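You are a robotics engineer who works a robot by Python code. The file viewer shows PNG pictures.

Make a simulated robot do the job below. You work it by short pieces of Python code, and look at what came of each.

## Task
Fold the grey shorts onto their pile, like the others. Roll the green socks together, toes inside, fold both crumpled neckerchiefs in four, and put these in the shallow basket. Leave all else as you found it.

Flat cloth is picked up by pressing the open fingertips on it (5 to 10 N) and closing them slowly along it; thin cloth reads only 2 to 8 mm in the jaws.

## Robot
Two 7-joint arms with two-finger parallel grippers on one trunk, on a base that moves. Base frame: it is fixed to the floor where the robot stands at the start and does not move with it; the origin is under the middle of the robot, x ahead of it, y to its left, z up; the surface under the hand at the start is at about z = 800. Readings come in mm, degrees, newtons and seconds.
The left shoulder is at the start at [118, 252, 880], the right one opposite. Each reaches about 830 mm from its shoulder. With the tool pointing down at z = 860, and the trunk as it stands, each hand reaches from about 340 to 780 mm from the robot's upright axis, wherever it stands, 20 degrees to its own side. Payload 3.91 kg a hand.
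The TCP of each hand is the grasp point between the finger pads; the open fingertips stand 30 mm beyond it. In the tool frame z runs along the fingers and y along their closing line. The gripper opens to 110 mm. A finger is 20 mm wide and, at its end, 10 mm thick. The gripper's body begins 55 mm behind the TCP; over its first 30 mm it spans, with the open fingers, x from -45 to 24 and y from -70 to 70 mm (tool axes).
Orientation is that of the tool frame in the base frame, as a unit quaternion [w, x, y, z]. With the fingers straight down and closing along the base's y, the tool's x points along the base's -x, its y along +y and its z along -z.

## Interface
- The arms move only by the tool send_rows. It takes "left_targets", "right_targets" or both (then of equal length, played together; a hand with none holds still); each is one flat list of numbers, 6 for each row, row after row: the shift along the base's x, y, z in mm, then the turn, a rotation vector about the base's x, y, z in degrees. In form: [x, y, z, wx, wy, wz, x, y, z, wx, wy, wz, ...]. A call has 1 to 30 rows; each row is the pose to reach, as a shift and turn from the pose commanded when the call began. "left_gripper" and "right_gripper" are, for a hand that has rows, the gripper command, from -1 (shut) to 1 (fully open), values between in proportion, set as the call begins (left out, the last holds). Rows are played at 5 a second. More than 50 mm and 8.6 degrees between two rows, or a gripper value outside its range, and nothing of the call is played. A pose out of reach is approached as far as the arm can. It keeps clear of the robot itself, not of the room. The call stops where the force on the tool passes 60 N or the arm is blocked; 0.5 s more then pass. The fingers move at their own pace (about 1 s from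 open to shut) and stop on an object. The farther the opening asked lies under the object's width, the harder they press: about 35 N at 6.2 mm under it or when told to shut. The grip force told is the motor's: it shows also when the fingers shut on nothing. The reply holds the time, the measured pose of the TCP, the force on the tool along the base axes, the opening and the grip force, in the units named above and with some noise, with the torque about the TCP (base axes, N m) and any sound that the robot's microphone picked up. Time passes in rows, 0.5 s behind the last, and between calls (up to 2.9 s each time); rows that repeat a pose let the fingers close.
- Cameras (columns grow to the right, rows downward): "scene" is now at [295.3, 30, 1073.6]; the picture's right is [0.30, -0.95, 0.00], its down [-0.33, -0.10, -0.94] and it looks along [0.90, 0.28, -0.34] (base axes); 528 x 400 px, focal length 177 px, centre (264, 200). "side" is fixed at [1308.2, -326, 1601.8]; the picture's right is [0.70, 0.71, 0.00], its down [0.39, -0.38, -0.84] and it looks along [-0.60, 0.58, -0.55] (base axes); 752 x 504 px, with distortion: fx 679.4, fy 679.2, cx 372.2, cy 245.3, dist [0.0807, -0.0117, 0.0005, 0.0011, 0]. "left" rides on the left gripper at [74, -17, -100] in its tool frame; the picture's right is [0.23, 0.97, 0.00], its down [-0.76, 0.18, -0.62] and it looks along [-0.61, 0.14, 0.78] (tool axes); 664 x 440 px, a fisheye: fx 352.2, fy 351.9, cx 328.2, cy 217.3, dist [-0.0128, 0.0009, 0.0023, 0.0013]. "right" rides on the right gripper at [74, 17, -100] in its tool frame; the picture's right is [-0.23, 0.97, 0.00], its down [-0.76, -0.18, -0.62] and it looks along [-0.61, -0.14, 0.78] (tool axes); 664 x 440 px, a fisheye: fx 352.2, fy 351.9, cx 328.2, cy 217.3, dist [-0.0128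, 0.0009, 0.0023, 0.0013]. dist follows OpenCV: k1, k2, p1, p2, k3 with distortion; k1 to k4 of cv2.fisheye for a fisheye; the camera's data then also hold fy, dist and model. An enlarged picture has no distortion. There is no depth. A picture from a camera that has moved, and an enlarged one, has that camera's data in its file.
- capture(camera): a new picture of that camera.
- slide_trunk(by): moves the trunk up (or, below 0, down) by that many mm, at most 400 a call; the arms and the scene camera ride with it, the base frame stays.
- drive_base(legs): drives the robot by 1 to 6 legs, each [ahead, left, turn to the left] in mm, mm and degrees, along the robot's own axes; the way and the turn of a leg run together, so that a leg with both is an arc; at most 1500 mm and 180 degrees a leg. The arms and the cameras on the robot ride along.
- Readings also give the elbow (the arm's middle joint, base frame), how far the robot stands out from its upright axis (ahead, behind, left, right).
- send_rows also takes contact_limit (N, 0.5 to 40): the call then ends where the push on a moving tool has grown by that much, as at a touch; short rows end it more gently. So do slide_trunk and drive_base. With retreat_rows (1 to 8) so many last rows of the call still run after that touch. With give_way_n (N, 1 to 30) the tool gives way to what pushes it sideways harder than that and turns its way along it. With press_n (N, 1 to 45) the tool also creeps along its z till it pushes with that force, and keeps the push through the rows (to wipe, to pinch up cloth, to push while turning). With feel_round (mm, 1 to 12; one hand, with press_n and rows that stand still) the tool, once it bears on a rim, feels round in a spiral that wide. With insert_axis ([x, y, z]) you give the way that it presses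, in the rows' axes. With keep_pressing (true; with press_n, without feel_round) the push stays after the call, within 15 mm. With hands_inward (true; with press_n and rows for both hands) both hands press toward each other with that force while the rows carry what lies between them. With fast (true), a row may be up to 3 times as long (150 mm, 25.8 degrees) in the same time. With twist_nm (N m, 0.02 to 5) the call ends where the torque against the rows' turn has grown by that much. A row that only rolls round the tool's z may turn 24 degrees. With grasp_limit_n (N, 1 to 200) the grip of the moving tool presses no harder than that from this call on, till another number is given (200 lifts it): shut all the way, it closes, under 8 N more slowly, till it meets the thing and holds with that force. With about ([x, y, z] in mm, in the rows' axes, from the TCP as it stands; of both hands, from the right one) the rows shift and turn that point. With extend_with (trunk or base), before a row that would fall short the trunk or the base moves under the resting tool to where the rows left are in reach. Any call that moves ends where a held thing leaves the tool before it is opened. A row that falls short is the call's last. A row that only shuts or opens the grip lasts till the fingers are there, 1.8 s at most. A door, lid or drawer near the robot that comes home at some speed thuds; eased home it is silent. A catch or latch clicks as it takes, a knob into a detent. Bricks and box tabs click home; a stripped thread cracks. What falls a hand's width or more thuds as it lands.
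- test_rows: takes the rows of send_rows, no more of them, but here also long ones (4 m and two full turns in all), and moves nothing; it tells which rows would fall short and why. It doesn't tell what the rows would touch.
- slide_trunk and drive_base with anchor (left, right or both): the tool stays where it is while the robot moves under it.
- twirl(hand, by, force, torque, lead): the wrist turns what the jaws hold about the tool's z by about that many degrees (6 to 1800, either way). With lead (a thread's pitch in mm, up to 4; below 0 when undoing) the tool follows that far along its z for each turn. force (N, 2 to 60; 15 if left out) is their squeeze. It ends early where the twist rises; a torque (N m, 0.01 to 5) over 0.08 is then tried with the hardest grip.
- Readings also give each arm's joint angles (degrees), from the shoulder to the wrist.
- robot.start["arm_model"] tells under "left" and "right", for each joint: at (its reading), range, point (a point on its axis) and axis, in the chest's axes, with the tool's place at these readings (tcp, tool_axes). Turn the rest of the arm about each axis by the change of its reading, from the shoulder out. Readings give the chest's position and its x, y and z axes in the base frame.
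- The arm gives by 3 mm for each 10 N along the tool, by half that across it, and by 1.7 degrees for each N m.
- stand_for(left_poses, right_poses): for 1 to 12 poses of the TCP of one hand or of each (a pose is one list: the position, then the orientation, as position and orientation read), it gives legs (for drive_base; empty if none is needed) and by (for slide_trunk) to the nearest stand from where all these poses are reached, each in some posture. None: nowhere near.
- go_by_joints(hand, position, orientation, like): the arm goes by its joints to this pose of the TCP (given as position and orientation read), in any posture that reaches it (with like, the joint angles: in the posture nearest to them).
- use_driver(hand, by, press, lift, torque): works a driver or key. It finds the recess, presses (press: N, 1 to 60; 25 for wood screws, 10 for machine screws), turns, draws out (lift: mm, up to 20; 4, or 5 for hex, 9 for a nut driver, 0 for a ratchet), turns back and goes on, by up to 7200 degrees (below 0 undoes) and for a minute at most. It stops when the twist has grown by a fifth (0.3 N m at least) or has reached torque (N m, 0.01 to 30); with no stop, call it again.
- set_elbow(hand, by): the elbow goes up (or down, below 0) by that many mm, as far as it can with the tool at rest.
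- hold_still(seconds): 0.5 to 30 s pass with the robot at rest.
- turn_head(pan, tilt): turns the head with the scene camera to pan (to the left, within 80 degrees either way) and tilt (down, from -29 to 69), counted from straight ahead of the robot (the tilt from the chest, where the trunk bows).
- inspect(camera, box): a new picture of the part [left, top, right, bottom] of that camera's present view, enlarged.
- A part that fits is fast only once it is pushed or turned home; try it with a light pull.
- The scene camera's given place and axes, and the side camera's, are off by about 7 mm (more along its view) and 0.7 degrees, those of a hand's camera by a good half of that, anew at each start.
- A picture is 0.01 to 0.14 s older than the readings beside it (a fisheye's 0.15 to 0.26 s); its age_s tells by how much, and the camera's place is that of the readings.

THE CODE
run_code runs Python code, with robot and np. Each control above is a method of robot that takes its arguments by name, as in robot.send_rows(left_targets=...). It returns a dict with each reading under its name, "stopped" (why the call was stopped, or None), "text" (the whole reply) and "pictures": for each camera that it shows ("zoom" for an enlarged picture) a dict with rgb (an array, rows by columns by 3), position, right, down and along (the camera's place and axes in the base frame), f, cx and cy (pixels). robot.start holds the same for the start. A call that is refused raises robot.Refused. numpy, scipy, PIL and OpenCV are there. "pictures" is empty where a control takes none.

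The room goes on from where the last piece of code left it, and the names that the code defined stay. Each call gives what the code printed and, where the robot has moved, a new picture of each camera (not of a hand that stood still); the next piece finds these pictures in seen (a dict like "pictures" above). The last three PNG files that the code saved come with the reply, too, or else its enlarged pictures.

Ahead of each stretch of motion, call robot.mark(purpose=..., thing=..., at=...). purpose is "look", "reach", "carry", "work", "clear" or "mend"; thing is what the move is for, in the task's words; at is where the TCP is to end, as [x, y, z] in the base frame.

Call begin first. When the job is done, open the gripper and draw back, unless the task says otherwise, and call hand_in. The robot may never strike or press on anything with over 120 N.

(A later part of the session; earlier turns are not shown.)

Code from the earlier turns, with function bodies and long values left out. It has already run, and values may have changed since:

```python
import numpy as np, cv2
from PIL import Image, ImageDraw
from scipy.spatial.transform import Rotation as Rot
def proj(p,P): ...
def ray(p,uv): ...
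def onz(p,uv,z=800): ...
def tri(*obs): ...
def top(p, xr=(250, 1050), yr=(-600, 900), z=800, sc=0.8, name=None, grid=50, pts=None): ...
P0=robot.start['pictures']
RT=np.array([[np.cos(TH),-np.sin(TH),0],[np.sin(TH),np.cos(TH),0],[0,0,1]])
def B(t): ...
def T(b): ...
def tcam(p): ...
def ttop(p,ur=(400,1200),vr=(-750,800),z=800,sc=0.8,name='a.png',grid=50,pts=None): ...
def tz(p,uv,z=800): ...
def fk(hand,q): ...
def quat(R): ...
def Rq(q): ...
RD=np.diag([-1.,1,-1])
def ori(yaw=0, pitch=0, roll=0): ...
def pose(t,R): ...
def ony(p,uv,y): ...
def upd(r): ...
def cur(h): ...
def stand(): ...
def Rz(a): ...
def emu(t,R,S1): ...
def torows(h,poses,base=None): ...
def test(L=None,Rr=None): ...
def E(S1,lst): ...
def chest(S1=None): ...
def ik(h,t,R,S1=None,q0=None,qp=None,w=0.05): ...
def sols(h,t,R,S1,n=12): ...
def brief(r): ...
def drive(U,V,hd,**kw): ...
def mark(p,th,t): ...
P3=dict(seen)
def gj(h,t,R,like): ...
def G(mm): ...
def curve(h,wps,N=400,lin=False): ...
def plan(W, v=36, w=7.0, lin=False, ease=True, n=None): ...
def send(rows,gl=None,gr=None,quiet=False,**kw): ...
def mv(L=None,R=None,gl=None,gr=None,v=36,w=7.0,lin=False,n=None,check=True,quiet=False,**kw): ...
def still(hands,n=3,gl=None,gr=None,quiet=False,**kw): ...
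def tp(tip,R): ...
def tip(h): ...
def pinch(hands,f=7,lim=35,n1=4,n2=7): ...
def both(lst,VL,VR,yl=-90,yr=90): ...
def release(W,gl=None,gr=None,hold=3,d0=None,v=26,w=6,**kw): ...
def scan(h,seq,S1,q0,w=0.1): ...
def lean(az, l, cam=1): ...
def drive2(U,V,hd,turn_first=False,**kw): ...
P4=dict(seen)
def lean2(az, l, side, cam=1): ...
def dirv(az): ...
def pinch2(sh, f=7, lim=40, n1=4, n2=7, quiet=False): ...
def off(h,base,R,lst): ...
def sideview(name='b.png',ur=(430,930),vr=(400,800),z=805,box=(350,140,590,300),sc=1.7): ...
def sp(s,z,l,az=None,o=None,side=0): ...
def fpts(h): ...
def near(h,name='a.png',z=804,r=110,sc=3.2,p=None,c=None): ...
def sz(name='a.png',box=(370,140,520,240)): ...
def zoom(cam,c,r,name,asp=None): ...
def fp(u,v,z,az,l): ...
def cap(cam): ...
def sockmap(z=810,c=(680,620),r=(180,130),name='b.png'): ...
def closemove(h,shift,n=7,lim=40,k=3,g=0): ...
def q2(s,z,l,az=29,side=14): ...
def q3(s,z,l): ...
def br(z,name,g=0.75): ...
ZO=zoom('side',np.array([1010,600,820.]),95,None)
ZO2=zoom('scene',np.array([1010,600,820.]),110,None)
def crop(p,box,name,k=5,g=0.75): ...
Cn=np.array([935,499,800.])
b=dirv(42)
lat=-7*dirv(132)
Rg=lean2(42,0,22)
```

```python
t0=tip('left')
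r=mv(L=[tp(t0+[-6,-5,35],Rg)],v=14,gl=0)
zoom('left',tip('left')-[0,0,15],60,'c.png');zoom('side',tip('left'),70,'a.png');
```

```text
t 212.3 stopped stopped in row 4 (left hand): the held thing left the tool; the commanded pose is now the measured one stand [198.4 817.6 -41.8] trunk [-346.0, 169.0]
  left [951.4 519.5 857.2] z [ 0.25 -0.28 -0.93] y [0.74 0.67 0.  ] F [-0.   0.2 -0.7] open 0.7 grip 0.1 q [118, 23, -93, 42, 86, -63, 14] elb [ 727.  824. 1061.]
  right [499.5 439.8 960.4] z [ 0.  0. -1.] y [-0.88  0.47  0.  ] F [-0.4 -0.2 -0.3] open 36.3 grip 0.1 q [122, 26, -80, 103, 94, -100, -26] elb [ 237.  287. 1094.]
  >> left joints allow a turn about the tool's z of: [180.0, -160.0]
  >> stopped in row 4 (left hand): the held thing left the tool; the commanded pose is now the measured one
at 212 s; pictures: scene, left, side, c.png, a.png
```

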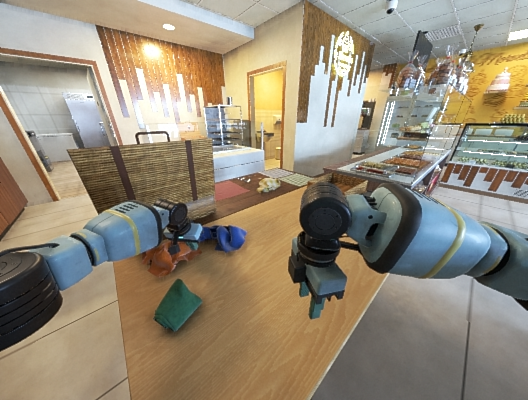

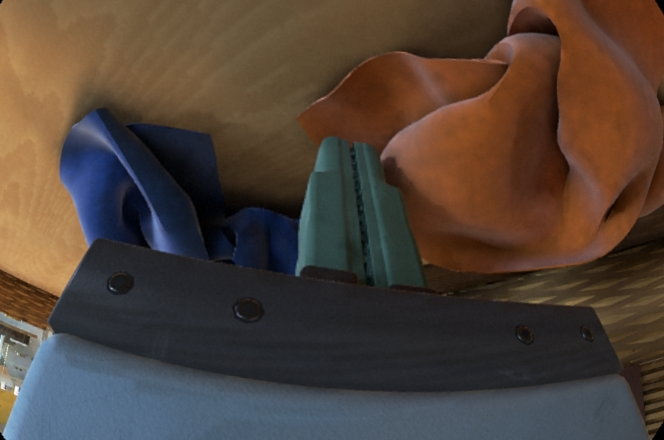

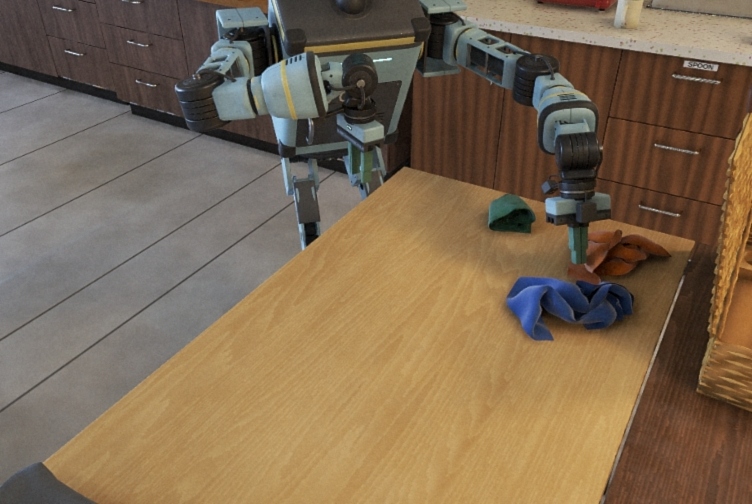

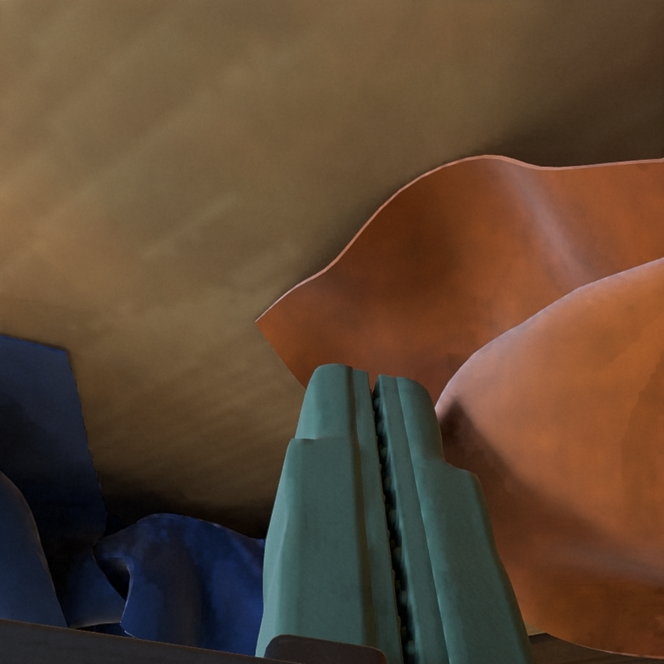

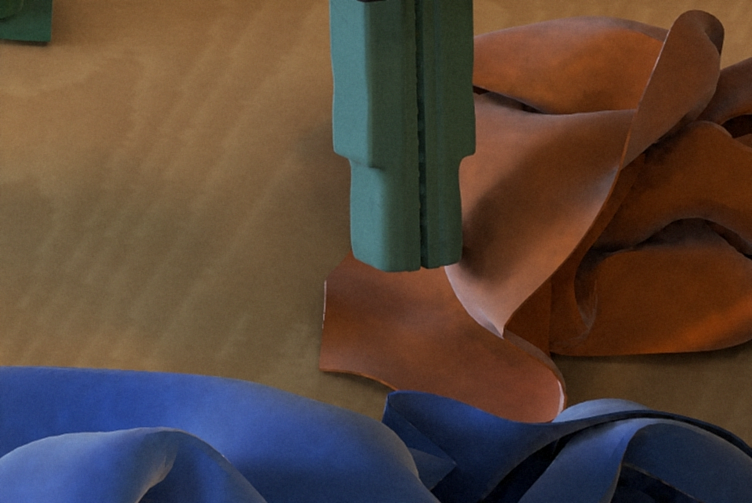

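```python
p=cap('left');print(tz(p,[(297,121),(400,52),(335,88)],802));near('left',z=802,p=p,r=90,sc=3.5)
Cn=tz(p,[(297,121)],802)[0];Cn[2]=800
for sd in(8,12,15): print(sd,test([tp(Cn+46*dirv(45)+[0,0,5],lean2(45,0,sd))]))
```

```text
[[949.2 496.7 802. ]
 [939.3 556.7 802. ]
 [942.1 523.8 802. ]]
8 left hand would fall short: row 1 (row 1: the arm is stretched; short by 22.0 mm and 8.0 degrees; no clear posture reaches the last pose from here; it does with the base 100.0 mm ahead and 0.0 to the left; it does with the tool turned by [-15.0, -26.0, 0.0] degrees about the base axes; with extend_with the robot looks for a place from which the rows are in reach)
12 left hand would fall short: row 1 (row 1: the arm is stretched; short by 17.0 mm and 5.0 degrees; the last pose is in reach with the trunk moved by -150.0 mm; with extend_with the robot looks for a place from which the rows are in reach)
15 left hand would fall short: row 1 (row 1: the arm is stretched; short by 11.0 mm and 2.0 degrees; the last pose is in reach with the trunk moved by -50.0 mm; with extend_with the robot looks for a place from which the rows are in reach)
at 212 s; pictures: scene, side, a.png
```

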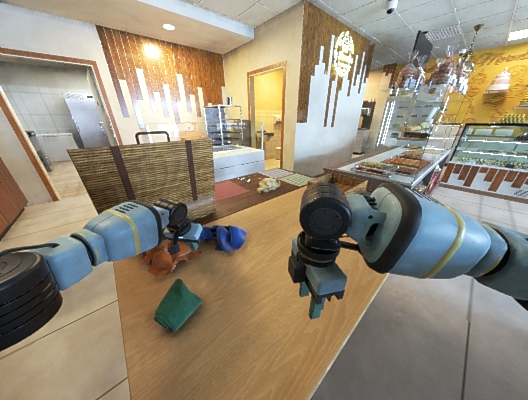

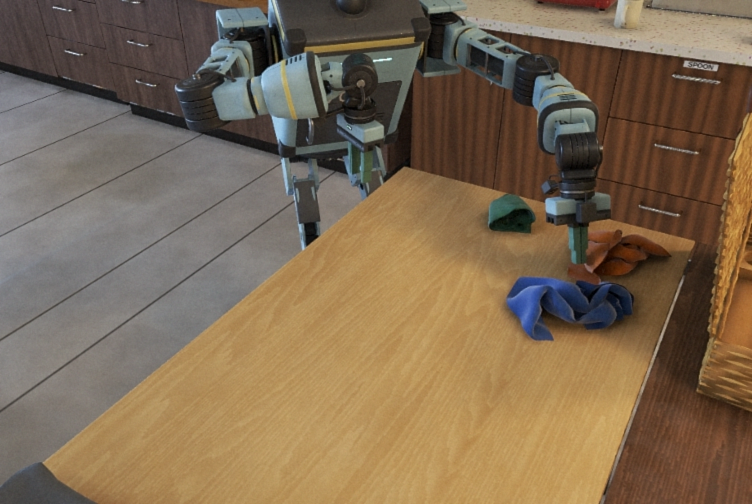

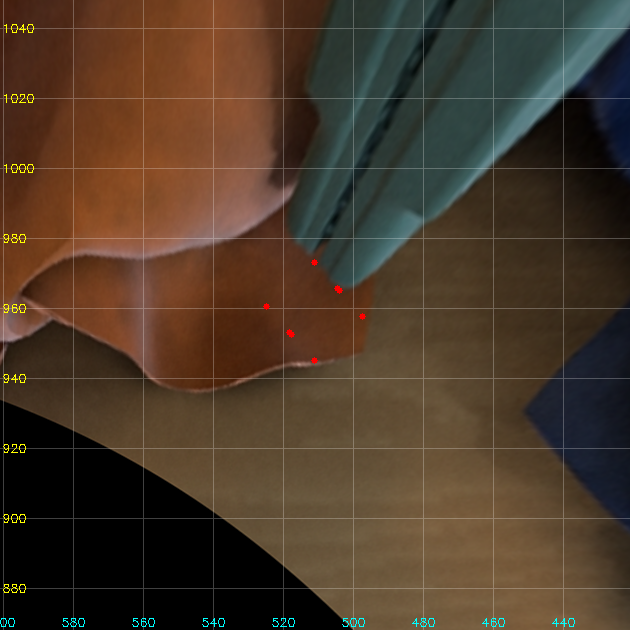

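```python
def rcam(p,S1):
    q=tcam(p);M=Rz(-S1[2]);o=dict(q);o['position']=M@(q['position']-[S1[0],S1[1],0])
    for k in('right','down','along'): o[k]=M@q[k]
    return o
SD=P0['side']
print(tri((rcam(SD,(-0.2,-3.9,-15.2)),(118,238)),(rcam(SD,(236.2,287.5,-14.6)),(284,207)),(rcam(SD,(237.2,17.4,-14.8)),(208,262)),(rcam(SD,(198.4,817.6,-41.8)),(396,133))))
print('right corner',tri((rcam(SD,(236.2,287.5,-14.6)),(160,263)),(rcam(SD,(237.2,17.4,-14.8)),(50,337)),(rcam(SD,(198.4,817.6,-41.8)),(288,152))))
print('handle',tri((rcam(SD,(236.2,287.5,-14.6)),(204,225)),(rcam(SD,(237.2,17.4,-14.8)),(95,297)),(rcam(SD,(198.4,817.6,-41.8)),(311,122))))
```

```text
(array([ 14.1, 165.3, 794.9]), [4.5, 3.7, 1.5, 6.1])
right corner (array([ -23.1, -145.8,  766.2]), [1.7, 4.2, 5.8])
handle (array([109.2, -99.9, 902.6]), [4.4, 3.0, 4.5])
at 212 s; pictures: none, as the robot has not moved
```

```python
mark('mend','orange neckerchief',[975,525,835])
r=mv(L=[tp([900,520,925],lean2(25,0,5))],gl=56,v=30,quiet=True)
r=drive2(285,340,-8,turn_first=True)
```

```text
t 220.5 stopped None stand [286.2 342.6  -7.9] trunk [-346.0, 169.0]
  left [1032.6  488.9  954.9] z [ 0.08 -0.05 -1.  ] y [0.51 0.86 0.  ] F [-0.1  0.1 -0.5] open 55.8 grip 0.1 q [126, 14, -89, 30, 92, -90, -7] elb [ 726.  593. 1114.]
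  right [747.6 197.1 960.2] z [ 0.  0. -1.] y [-0.99 -0.11  0.  ] F [-0.1 -0.3 -0.2] open 36.3 grip 0.0 q [122, 26, -80, 103, 94, -100, -26] elb [ 615.  -76. 1094.]
at 220 s; pictures: scene, right, left, side
```

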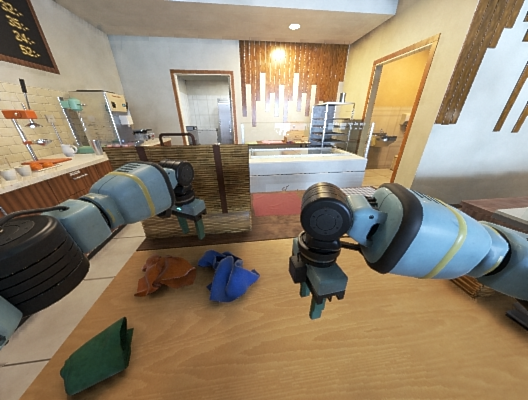

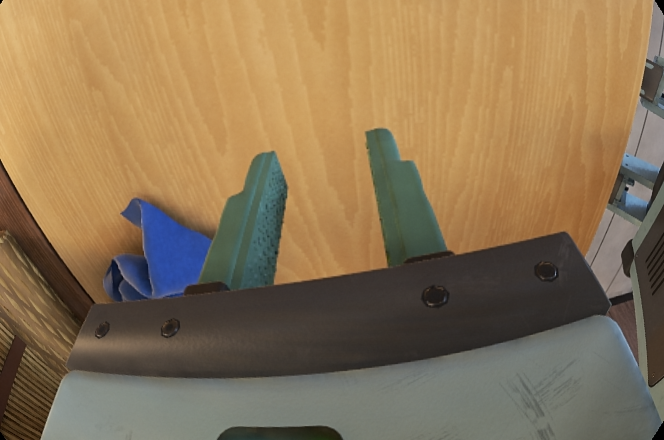

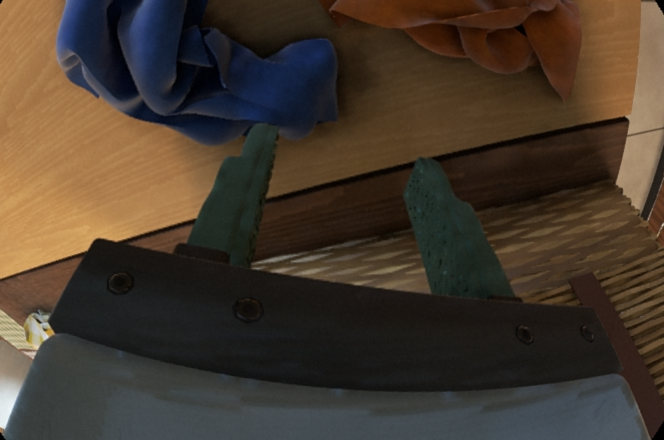

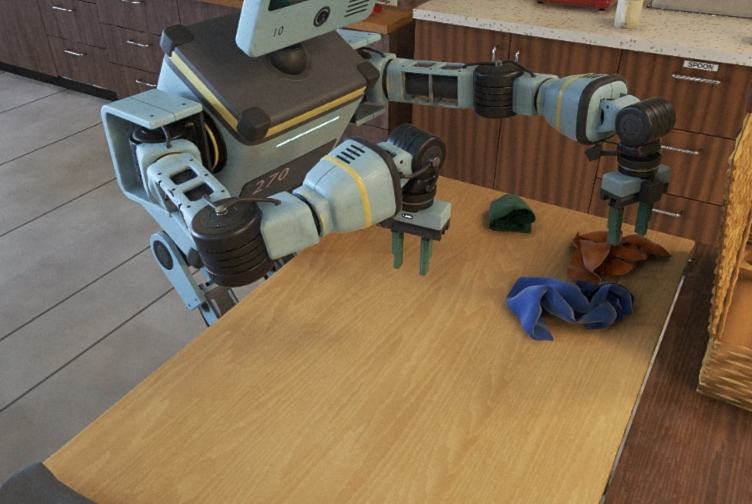

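```python
r=mv(L=[tp([965,490,910],lean(60,0)),tp([945,495,860],lean(60,0))],v=26)
p=cap('left');near('left',z=802,p=p,r=90,sc=3.5,c=[965,520,0])
zoom('scene',np.array([965,530,810.]),70,'b.png');
```

```text
t 222.3 stopped None stand [286.2 342.5  -7.8] trunk [-346.0, 169.0]
  left [945.  495.1 890.3] z [ 0.  0. -1.] y [0.5  0.87 0.  ] F [-0.2  0.1 -0.2] open 55.8 grip 0.1 q [121, 32, -91, 70, 90, -89, 16] elb [ 709.  694. 1083.]
  right [747.7 197.2 960.2] z [ 0.  0. -1.] y [-0.99 -0.11  0.  ] F [-0.1 -0.3  0. ] open 36.3 grip 0.1 q [122, 26, -80, 103, 93, -100, -26] elb [ 614.  -75. 1095.]
  >> left joints allow a turn about the tool's z of: [180.0, -150.0]
at 222 s; pictures: scene, left, side, a.png, b.png
```

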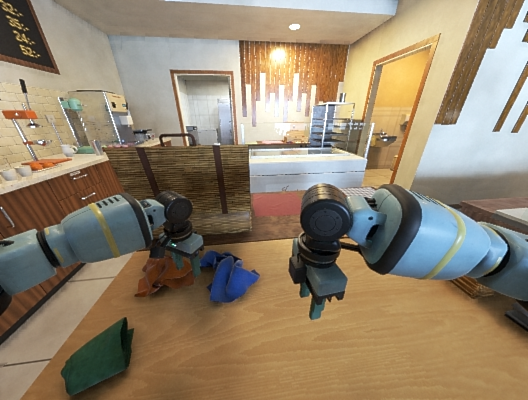

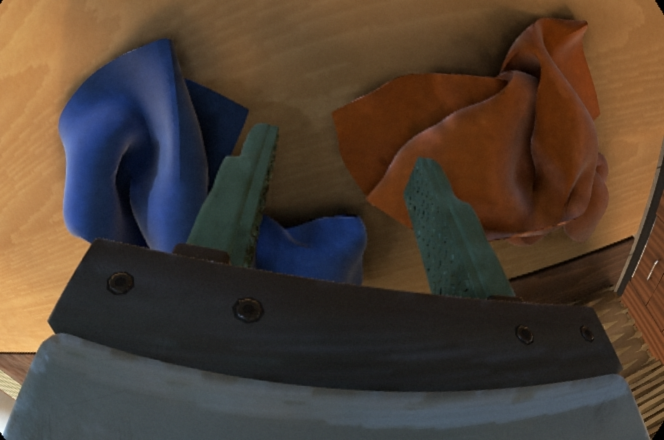

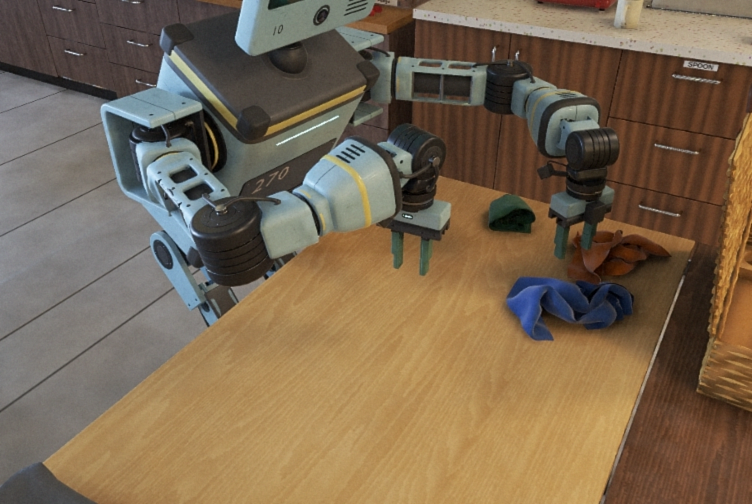

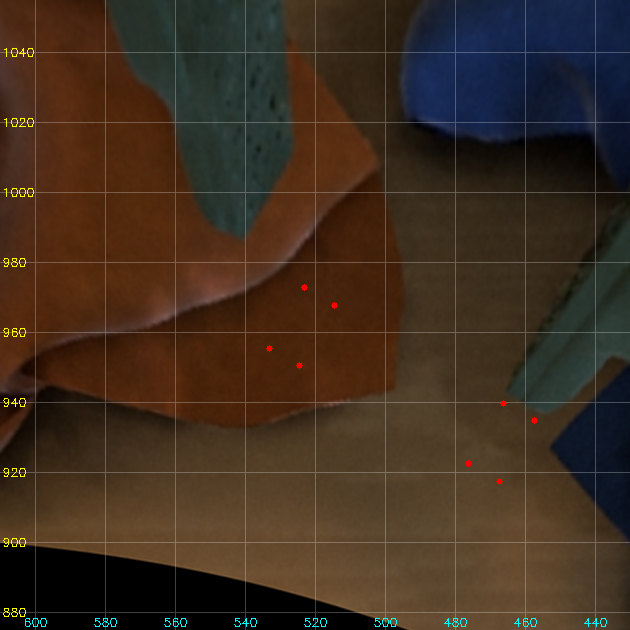

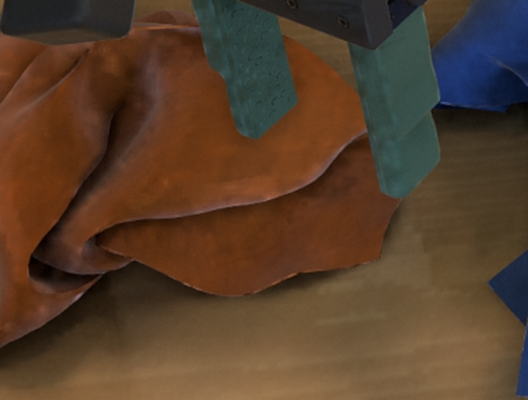

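```python
Rg=lean(82,0)
r=mv(L=[tp([926,528,838],lean(75,0)),tp([930,534,818],Rg),tp([957,535,815],Rg),tp([958,535,811],Rg)],gl=52,v=16,quiet=True)
zoom('left',tip('left'),55,'b.png')
mark('work','orange neckerchief',[958,540,832])
r=pinch2({'left':5*dirv(82)},f=7,n1=4,n2=8)
zoom('left',tip('left'),50,'c.png');zoom('side',tip('left'),60,'a.png');
```

```text
pressed [('left', [958.2, 534.2, 803.7], 6.7)]
t 227.2 stopped None stand [286.2 342.5  -7.9] trunk [-346.0, 169.0]
  left [959.2 539.2 833.8] z [ 0.   -0.01 -1.  ] y [ 0.14  0.99 -0.01] F [-1.4 -0.2  6.5] open 4.0 grip 3.5 q [116, 35, -92, 66, 88, -84, 31] elb [ 703.  709. 1056.]
  right [747.1 197.1 960.5] z [ 0.  0. -1.] y [-0.99 -0.11  0.  ] F [ 0.2 -0.1 -0.1] open 36.3 grip 0.0 q [122, 26, -80, 103, 94, -100, -26] elb [ 615.  -76. 1094.]
  >> left joints allow a turn about the tool's z of: [200.0, -140.0]
at 227 s; pictures: scene, left, side, b.png, c.png, a.png
```

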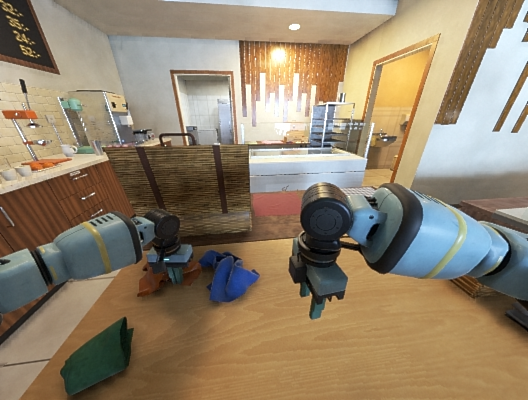

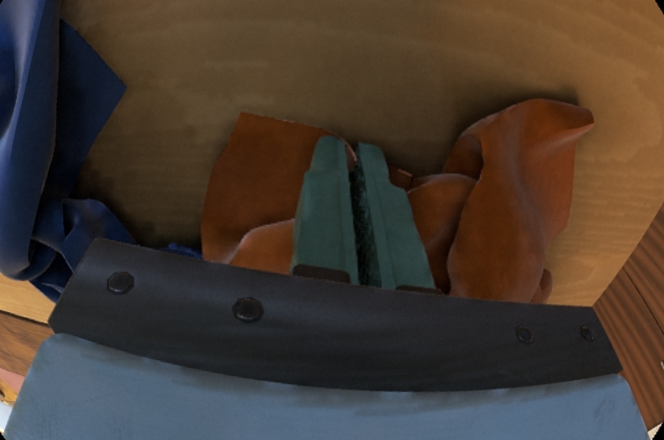

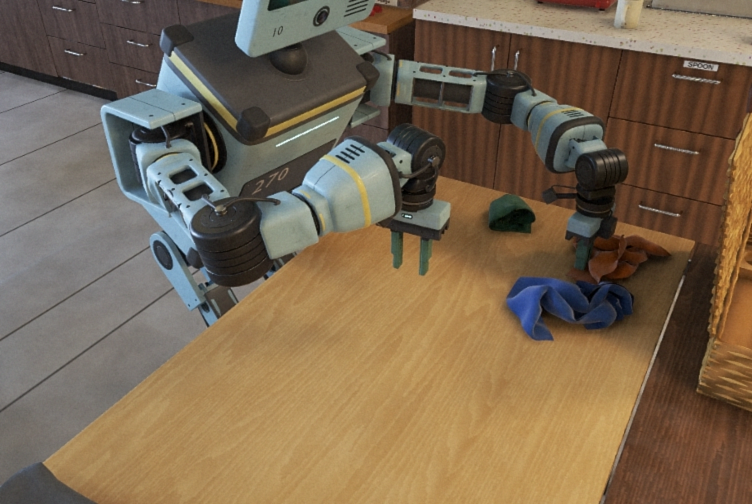

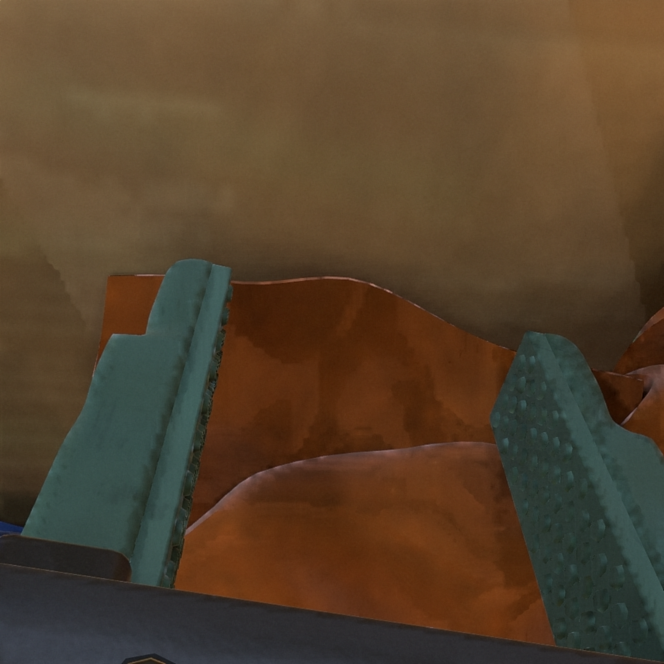

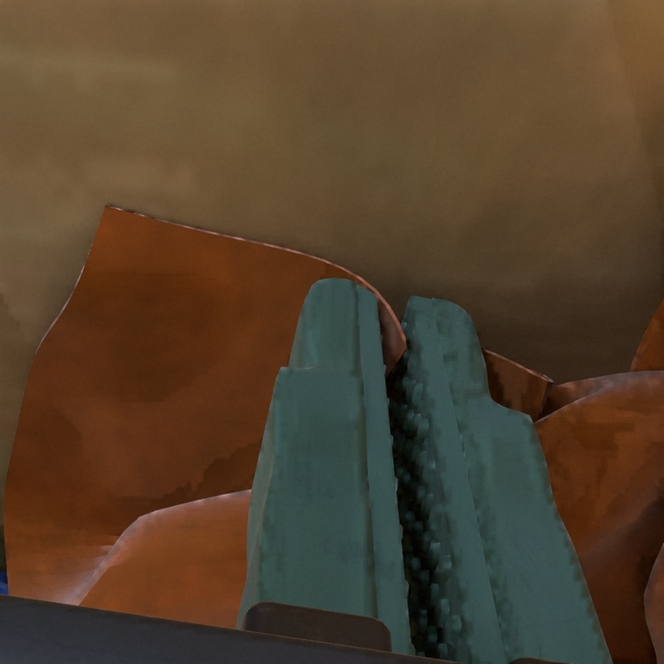

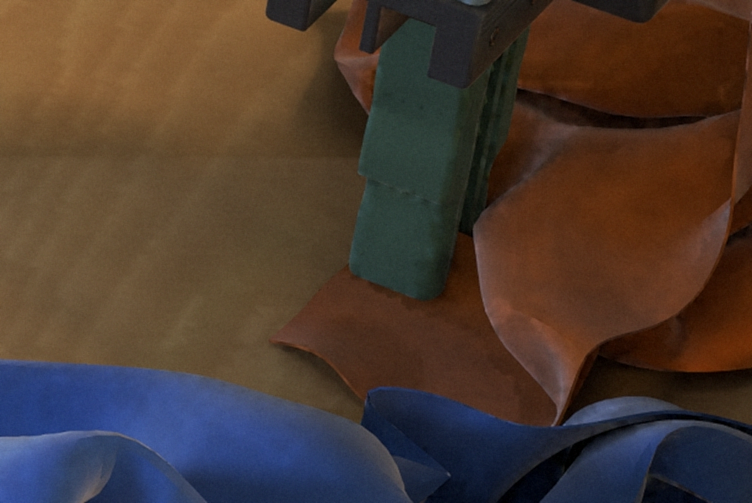

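```python
t0=tip('left')
rows={'left':[cur('left')]*2+plan({'left':[tp(t0+[-4,0,20],Rg),tp(t0+[-25,-5,70],Rg)]},v=14)['left']}
r=send(rows,gl=0,grasp_limit_n=200)
zoom('left',tip('left')-[0,0,15],60,'c.png');zoom('side',tip('left'),80,'a.png');
```

```text
t 229.3 stopped None stand [286.2 342.5  -7.9] trunk [-346.0, 169.0]
  left [933.6 534.9 899.7] z [-0.01  0.   -1.  ] y [0.14 0.99 0.  ] F [-0.2  0.1 -0.5] open 2.0 grip 34.9 q [121, 39, -89, 75, 90, -92, 36] elb [ 695.  729. 1083.]
  right [747.6 197.1 960.3] z [ 0.  0. -1.] y [-0.99 -0.11  0.  ] F [ 0.1 -0.1 -0.2] open 36.3 grip 0.2 q [122, 26, -80, 103, 94, -100, -26] elb [ 615.  -76. 1094.]
  >> left joints allow a turn about the tool's z of: [200.0, -130.0]
at 230 s; pictures: scene, left, side, c.png, a.png
```

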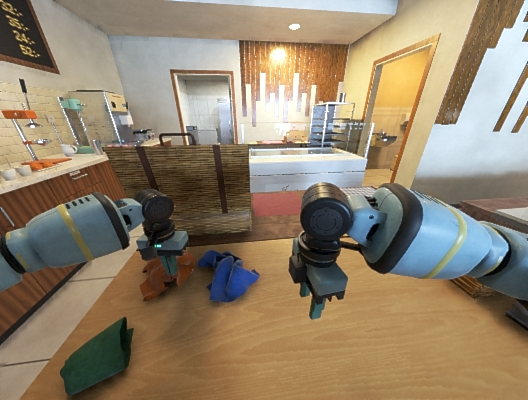

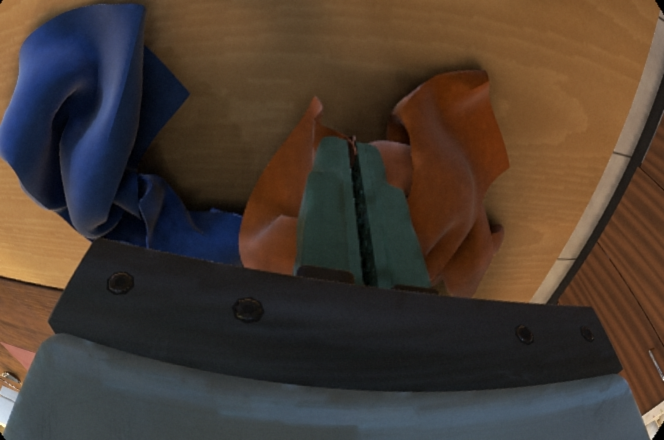

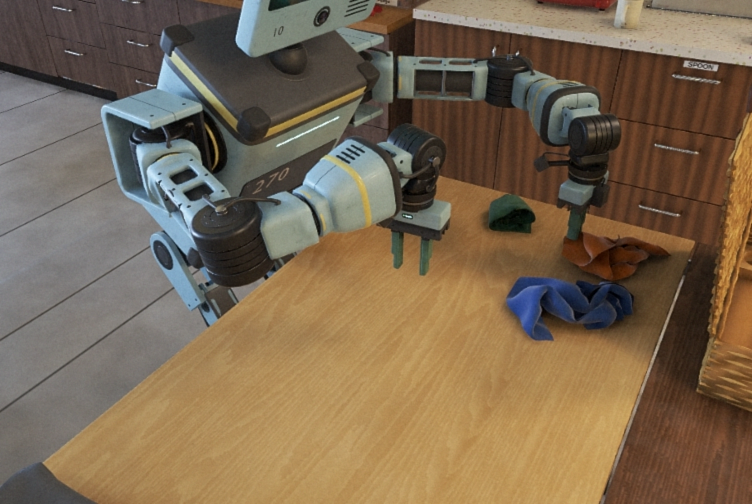

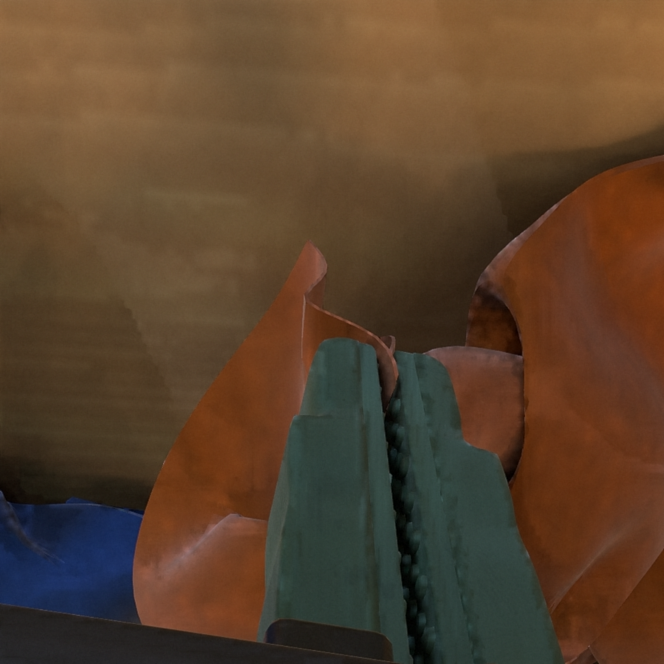

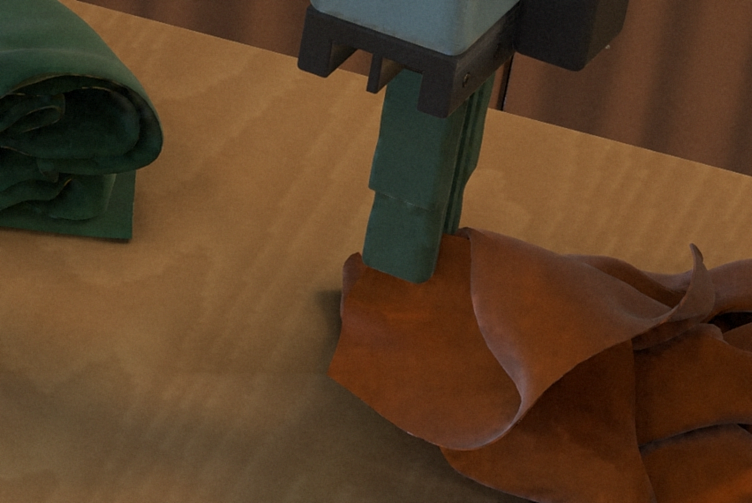

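```python
mark('work','orange neckerchief',[860,400,1400])
r=mv(L=[tp([935,545,1080],ori(-8,25)),tp([910,500,1300],ori(-8,60)),tp([880,400,1400],ori(-8,72))],v=38,w=7)
```

```text
t 233.5 stopped None stand [286.2 342.5  -7.8] trunk [-346.0, 169.0]
  left [ 851.5  399.7 1409.1] z [ 0.95 -0.   -0.31] y [0.04 0.99 0.13] F [ 0.2 -0.5 -1.3] open 2.0 grip 35.4 q [161, 23, -72, 86, 56, -98, 52] elb [ 645.  652. 1291.]
  right [747.7 197.4 960.3] z [ 0.  0. -1.] y [-0.99 -0.11  0.  ] F [-0.1 -0.3 -0.4] open 36.3 grip 0.1 q [122, 26, -80, 103, 94, -100, -26] elb [ 615.  -76. 1094.]
  >> left joints allow a turn about the tool's z of: [220.0, -140.0]
at 234 s; pictures: scene, left, side
```

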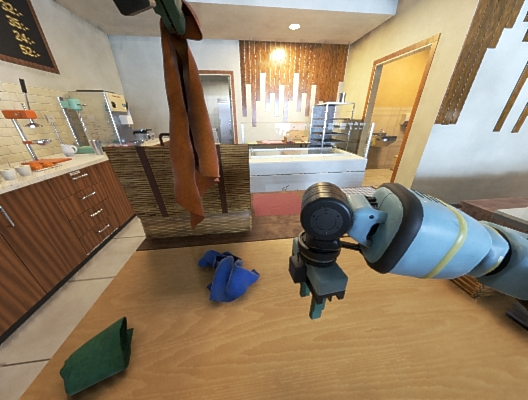

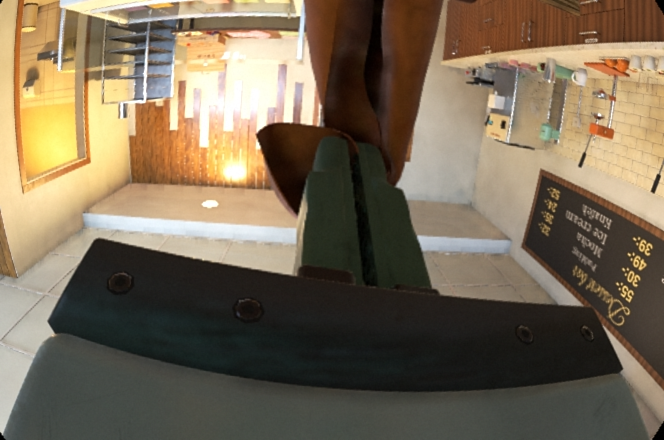

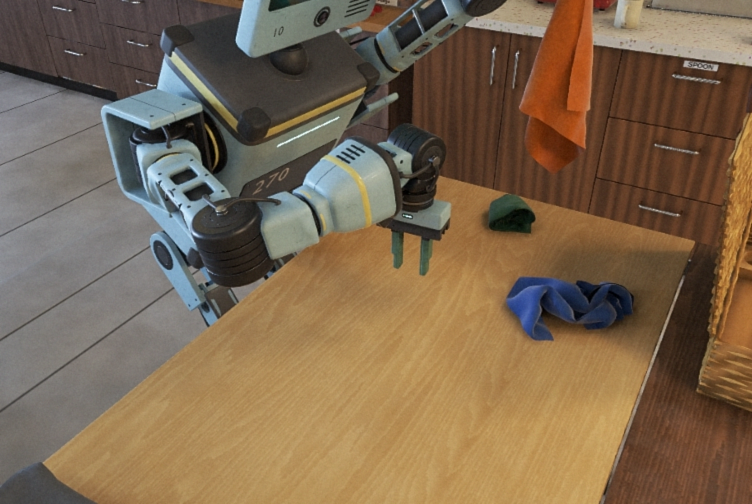

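```python
mark('carry','orange neckerchief',[750,220,1409])
r=drive(170,70,-7.8)
c=tip('left')
def views(c,rr=130,names=('a.png','b.png')):
    a=zoom('side',c,rr,None);b=zoom('scene',c,rr*1.0,None);br(a,names[0]);br(b,names[1]);return a,b
ZA,ZS=views(c-[0,0,280],130)
```

```text
t 236.9 stopped None stand [167.8  75.8  -8. ] trunk [-345.0, 169.0]
  left [ 734.6  128.  1408.9] z [ 0.95 -0.   -0.31] y [0.04 0.99 0.13] F [ 0.1 -0.4 -1.2] open 2.0 grip 35.2 q [161, 23, -72, 86, 56, -98, 52] elb [ 527.  380. 1291.]
  right [631.  -74.7 960.1] z [ 0.  0. -1.] y [-0.99 -0.11  0.  ] F [-0.3 -0.2 -0.2] open 36.3 grip 0.1 q [122, 26, -80, 103, 94, -100, -26] elb [ 499. -348. 1094.]
at 237 s; pictures: scene, right, left, side, a.png, b.png
```

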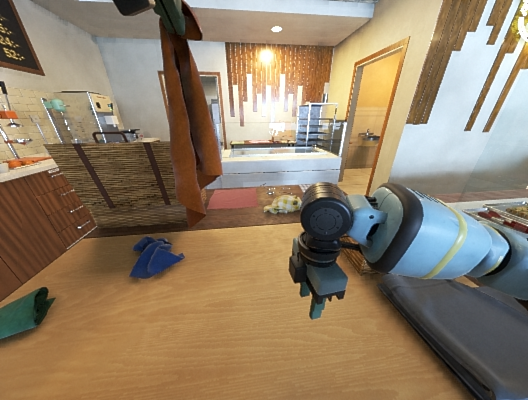

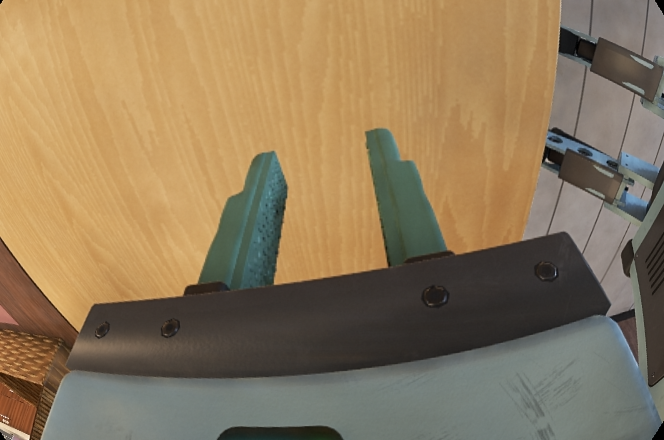

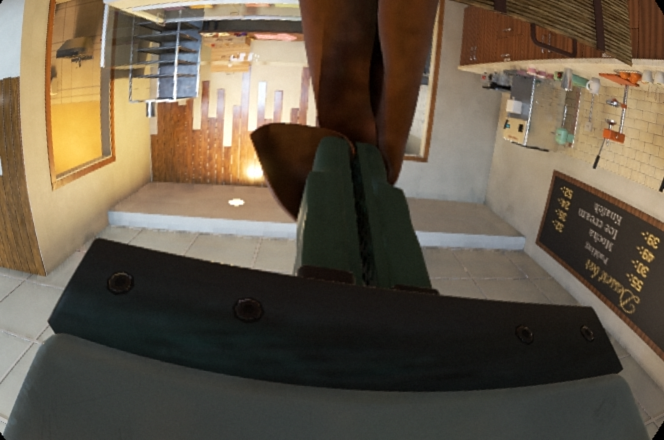

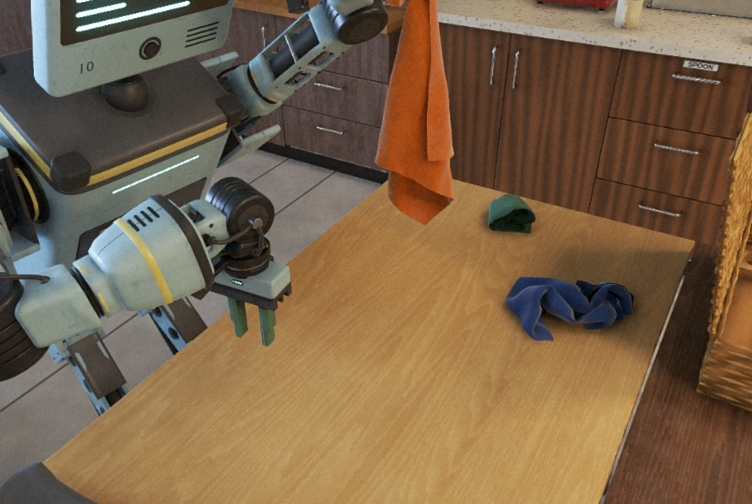

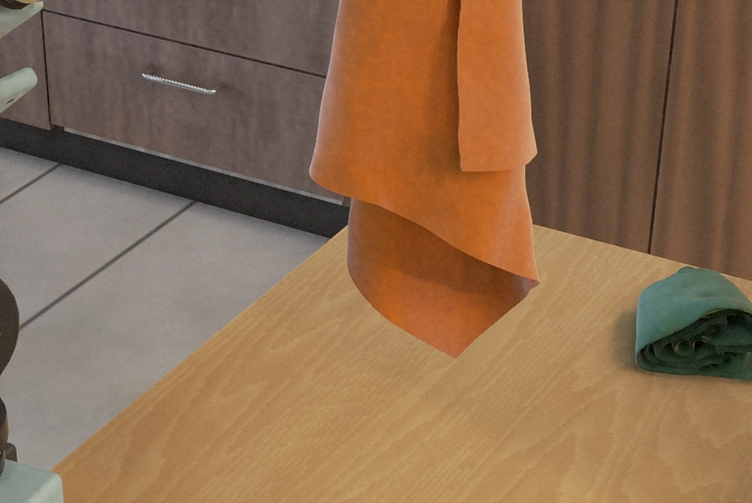

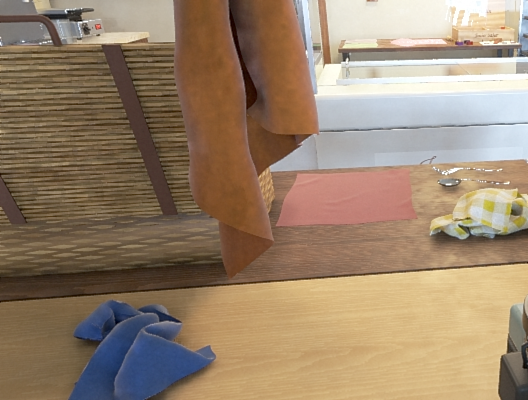

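```python
def epi(pa,uv,pb,name,zs=None):
    a=tcam(pa);b=tcam(pb);im=np.clip((pb['rgb']/255.)**0.7*255,0,255).astype(np.uint8).copy()
    for j,u in enumerate(uv):
        d=ray(a,u)[0];ts=np.linspace(100,1600,600);X=a['position']+ts[:,None]*d
        for q in proj(b,X):
            if q[0]>-100: cv2.circle(im,(int(q[0]),int(q[1])),0,[(0,255,0),(0,255,255),(255,255,0),(255,0,255)][j%4],-1)
    im=cv2.resize(im,None,fx=1.6,fy=1.6,interpolation=cv2.INTER_CUBIC);Image.fromarray(im).save(name)
Z2=zoom('scene',c-[0,0,290],75,None)
epi(ZA,[(461,171),(537,152),(539,283),(310,175)],Z2,'a.png')
Z3=robot.inspect(camera='scene',box=[100,0,290,144])['pictures']['zoom'];br(Z3,'b.png',0.6)
print('bottom',tri((tcam(ZA),(456,358)),(tcam(ZS),(229,279))),c)
```

```text
bottom (array([ 786.1,  177. , 1035.5]), [1.9, 1.9]) [ 763.1171259   128.03401293 1399.67821712]
at 240 s; pictures: a.png, b.png
```

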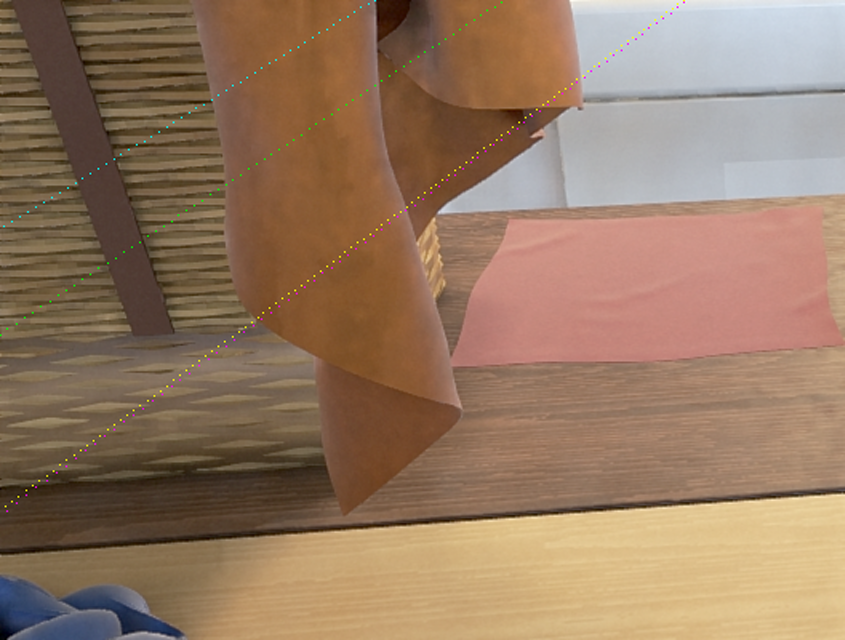

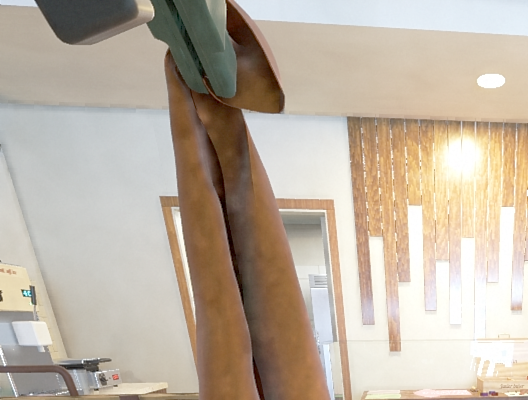

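```python
a=tcam(ZA);b=tcam(Z2)
for n,u,v in[('R flap tip',(310,175),(580,105)),('x',(539,283),(540,135)),('x2',(539,283),(255,320)),('x3',(350,275),(461,411)),('x4',(539,283),(400,215))]:
    print(n,tri((a,u),(b,np.array(v)/1.6)))
for u in[(461,171),(537,152),(539,283)]:
    d=ray(a,u)[0];print(u,[ (a['position']+d*(U-a['position'][0])/d[0]).round().tolist() for U in(770,790,810,830)])
Z4=robot.inspect(camera='side',box=[340,0,520,120])['pictures']['zoom'];br(Z4,'a.png',0.9)
Z5=robot.inspect(camera='left',box=[240,0,480,240])['pictures']['zoom'];br(Z5,'b.png',0.5)
Z6=robot.inspect(camera='scene',box=[185,150,245,195])['pictures']['zoom'];br(Z6,'c.png',0.6)
```

```text
R flap tip (array([ 750.8,   77.9, 1179.5]), [2.5, 2.5])
x (array([ 861.4,  104.2, 1137.9]), [3.8, 3.8])
x2 (array([ 824.6,  196.2, 1086.4]), [0.0, 0.0])
x3 (array([ 745.8,  121.9, 1097.3]), [7.7, 7.7])
x4 (array([ 843.9,  149.5, 1114.2]), [0.4, 0.4])
(461, 171) [[770.0, 208.0, 1134.0], [790.0, 166.0, 1157.0], [810.0, 123.0, 1180.0], [830.0, 81.0, 1202.0]]
(537, 152) [[770.0, 309.0, 1103.0], [790.0, 262.0, 1127.0], [810.0, 215.0, 1152.0], [830.0, 168.0, 1176.0]]
(539, 283) [[770.0, 327.0, 1007.0], [790.0, 279.0, 1036.0], [810.0, 231.0, 1065.0], [830.0, 183.0, 1094.0]]
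at 240 s; pictures: a.png, b.png, c.png
```

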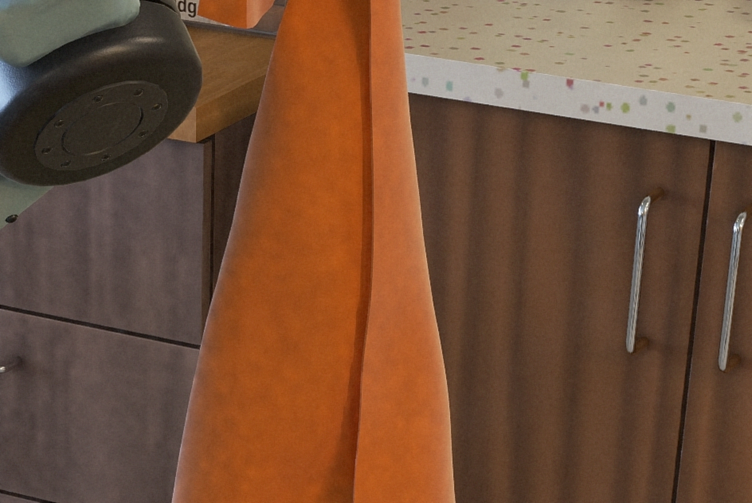

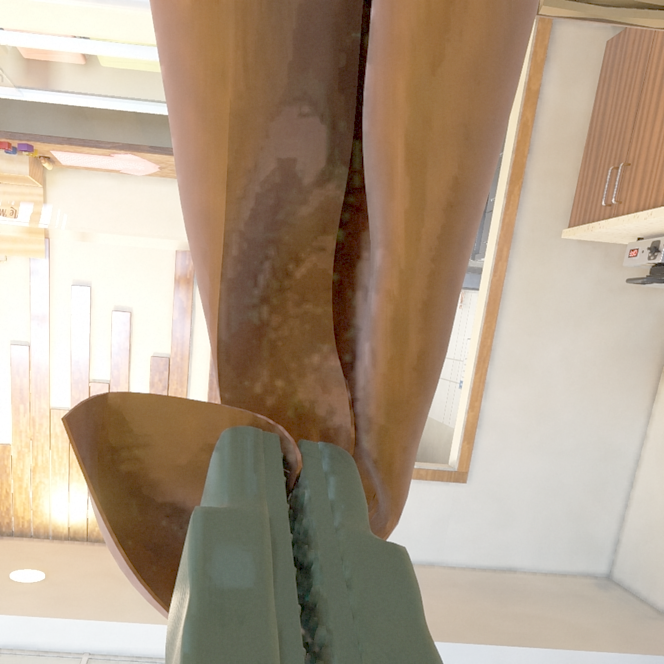

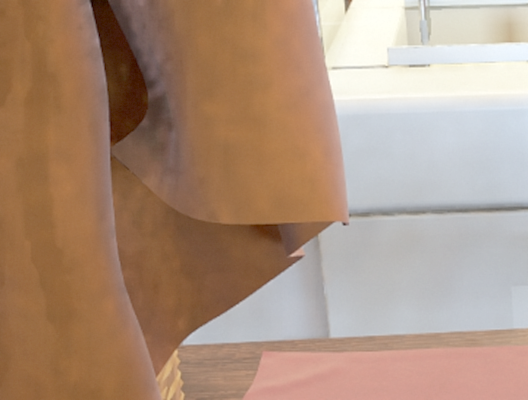

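```python
def hor(az,el=0,roll=0):
    # tool z along azimuth az, raised by el; tool x (camera) below
    return RT@Rz(az)@Rot.from_euler('y',-(90+el),degrees=True).as_matrix()@Rot.from_euler('z',-roll,degrees=True).as_matrix()@RD
print((RT.T@hor(80)).round(2))
tl,Rl=cur('left');sh=np.array([-90,10,-70.])
K=np.array([812,120,1182.])+sh
mark('reach','orange neckerchief',K+[0,-20,15])
Lw=[(tl+sh*0.5,Rl),(tl+sh,Rl)]
Rw=[tp([660,-40,1030],hor(55,-50)),tp(K+[0,0,12]-105*dirv(80),hor(80,-8))]
print(test(Lw,Rw))
r=mv(L=Lw,R=Rw,gr=56,v=30,w=8)
```

```text
[[-0.   -0.98  0.17]
 [-0.    0.17  0.98]
 [-1.    0.   -0.  ]]
left hand would fall short: row 2 (row 2: the arm would meet the robot's body; short by 58.0 mm and 0.0 degrees; the last pose is in reach with the trunk moved by 50.0 mm; with extend_with the robot looks for a place from which the rows are in reach)
Traceback (most recent call last):
  File "code89", line 12, in <module>
    r=mv(L=Lw,R=Rw,gr=56,v=30,w=8)
  File "code16", line 53, in mv
    if 'every row is in reach' not in tx: raise RuntimeError(tx)
                                          ^^^^^^^^^^^^^^^^^^^^^^
RuntimeError: left hand would fall short: row 9, 10, 11, 12, 13, 14, 15 (row 9: the arm would meet the robot's body; short by 11.0 mm and 0.0 degrees; the last pose is in reach with the trunk moved by 50.0 mm; with extend_with the robot looks for a place from which the rows are in reach)
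at 240 s; pictures: scene, side
```

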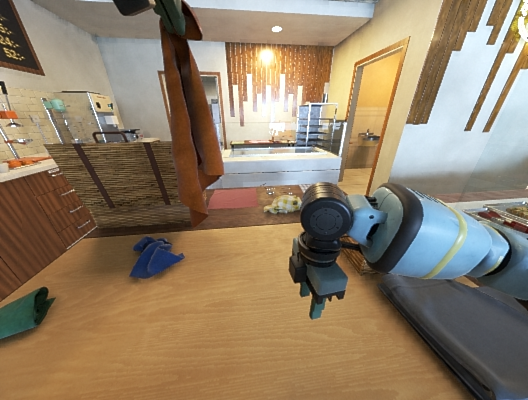

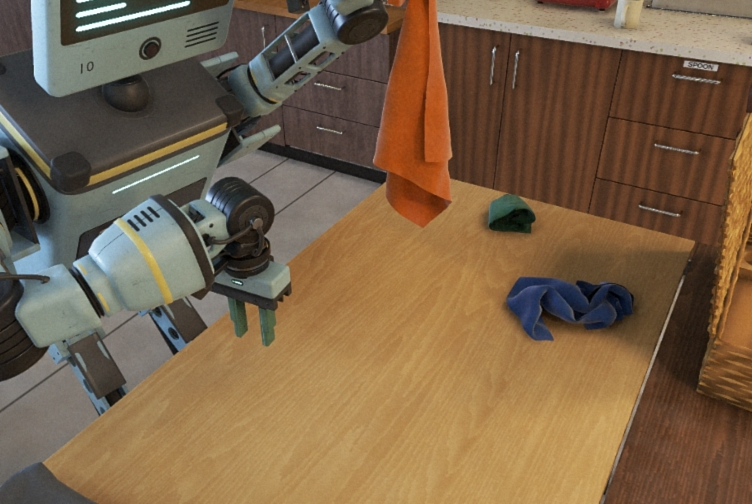

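```python
K=np.array([812,120,1182.])
mark('reach','orange neckerchief',K+[0,-20,15])
Rw=[tp([730,-50,1075],hor(55,-50)),tp(K+[0,0,12]-105*dirv(80),hor(80,-8))]
r=mv(R=Rw,gr=56,v=32,w=8)
ZR=zoom('right',K,90,None);br(ZR,'a.png',0.7)
ZA=zoom('side',K-[0,30,0],110,None);br(ZA,'b.png',0.9)
```

```text
t 243.0 stopped None stand [167.8  75.6  -8. ] trunk [-345.0, 169.0]
  left [ 734.6  128.  1408.8] z [ 0.95 -0.   -0.31] y [0.04 0.99 0.13] F [ 0.2 -0.8 -1.2] open 2.0 grip 35.1 q [161, 23, -72, 86, 56, -98, 52] elb [ 527.  380. 1291.]
  right [ 788.7  -12.2 1198.4] z [ 0.17  0.98 -0.14] y [-0.98  0.18  0.  ] F [-1.1 -1.   1. ] open 56.4 grip 0.1 q [112, 15, -42, 67, 116, -65, -43] elb [ 520. -300. 1054.]
  >> right joints allow a turn about the tool's z of: [230.0, -130.0]
at 243 s; pictures: scene, right, side, a.png, b.png
```

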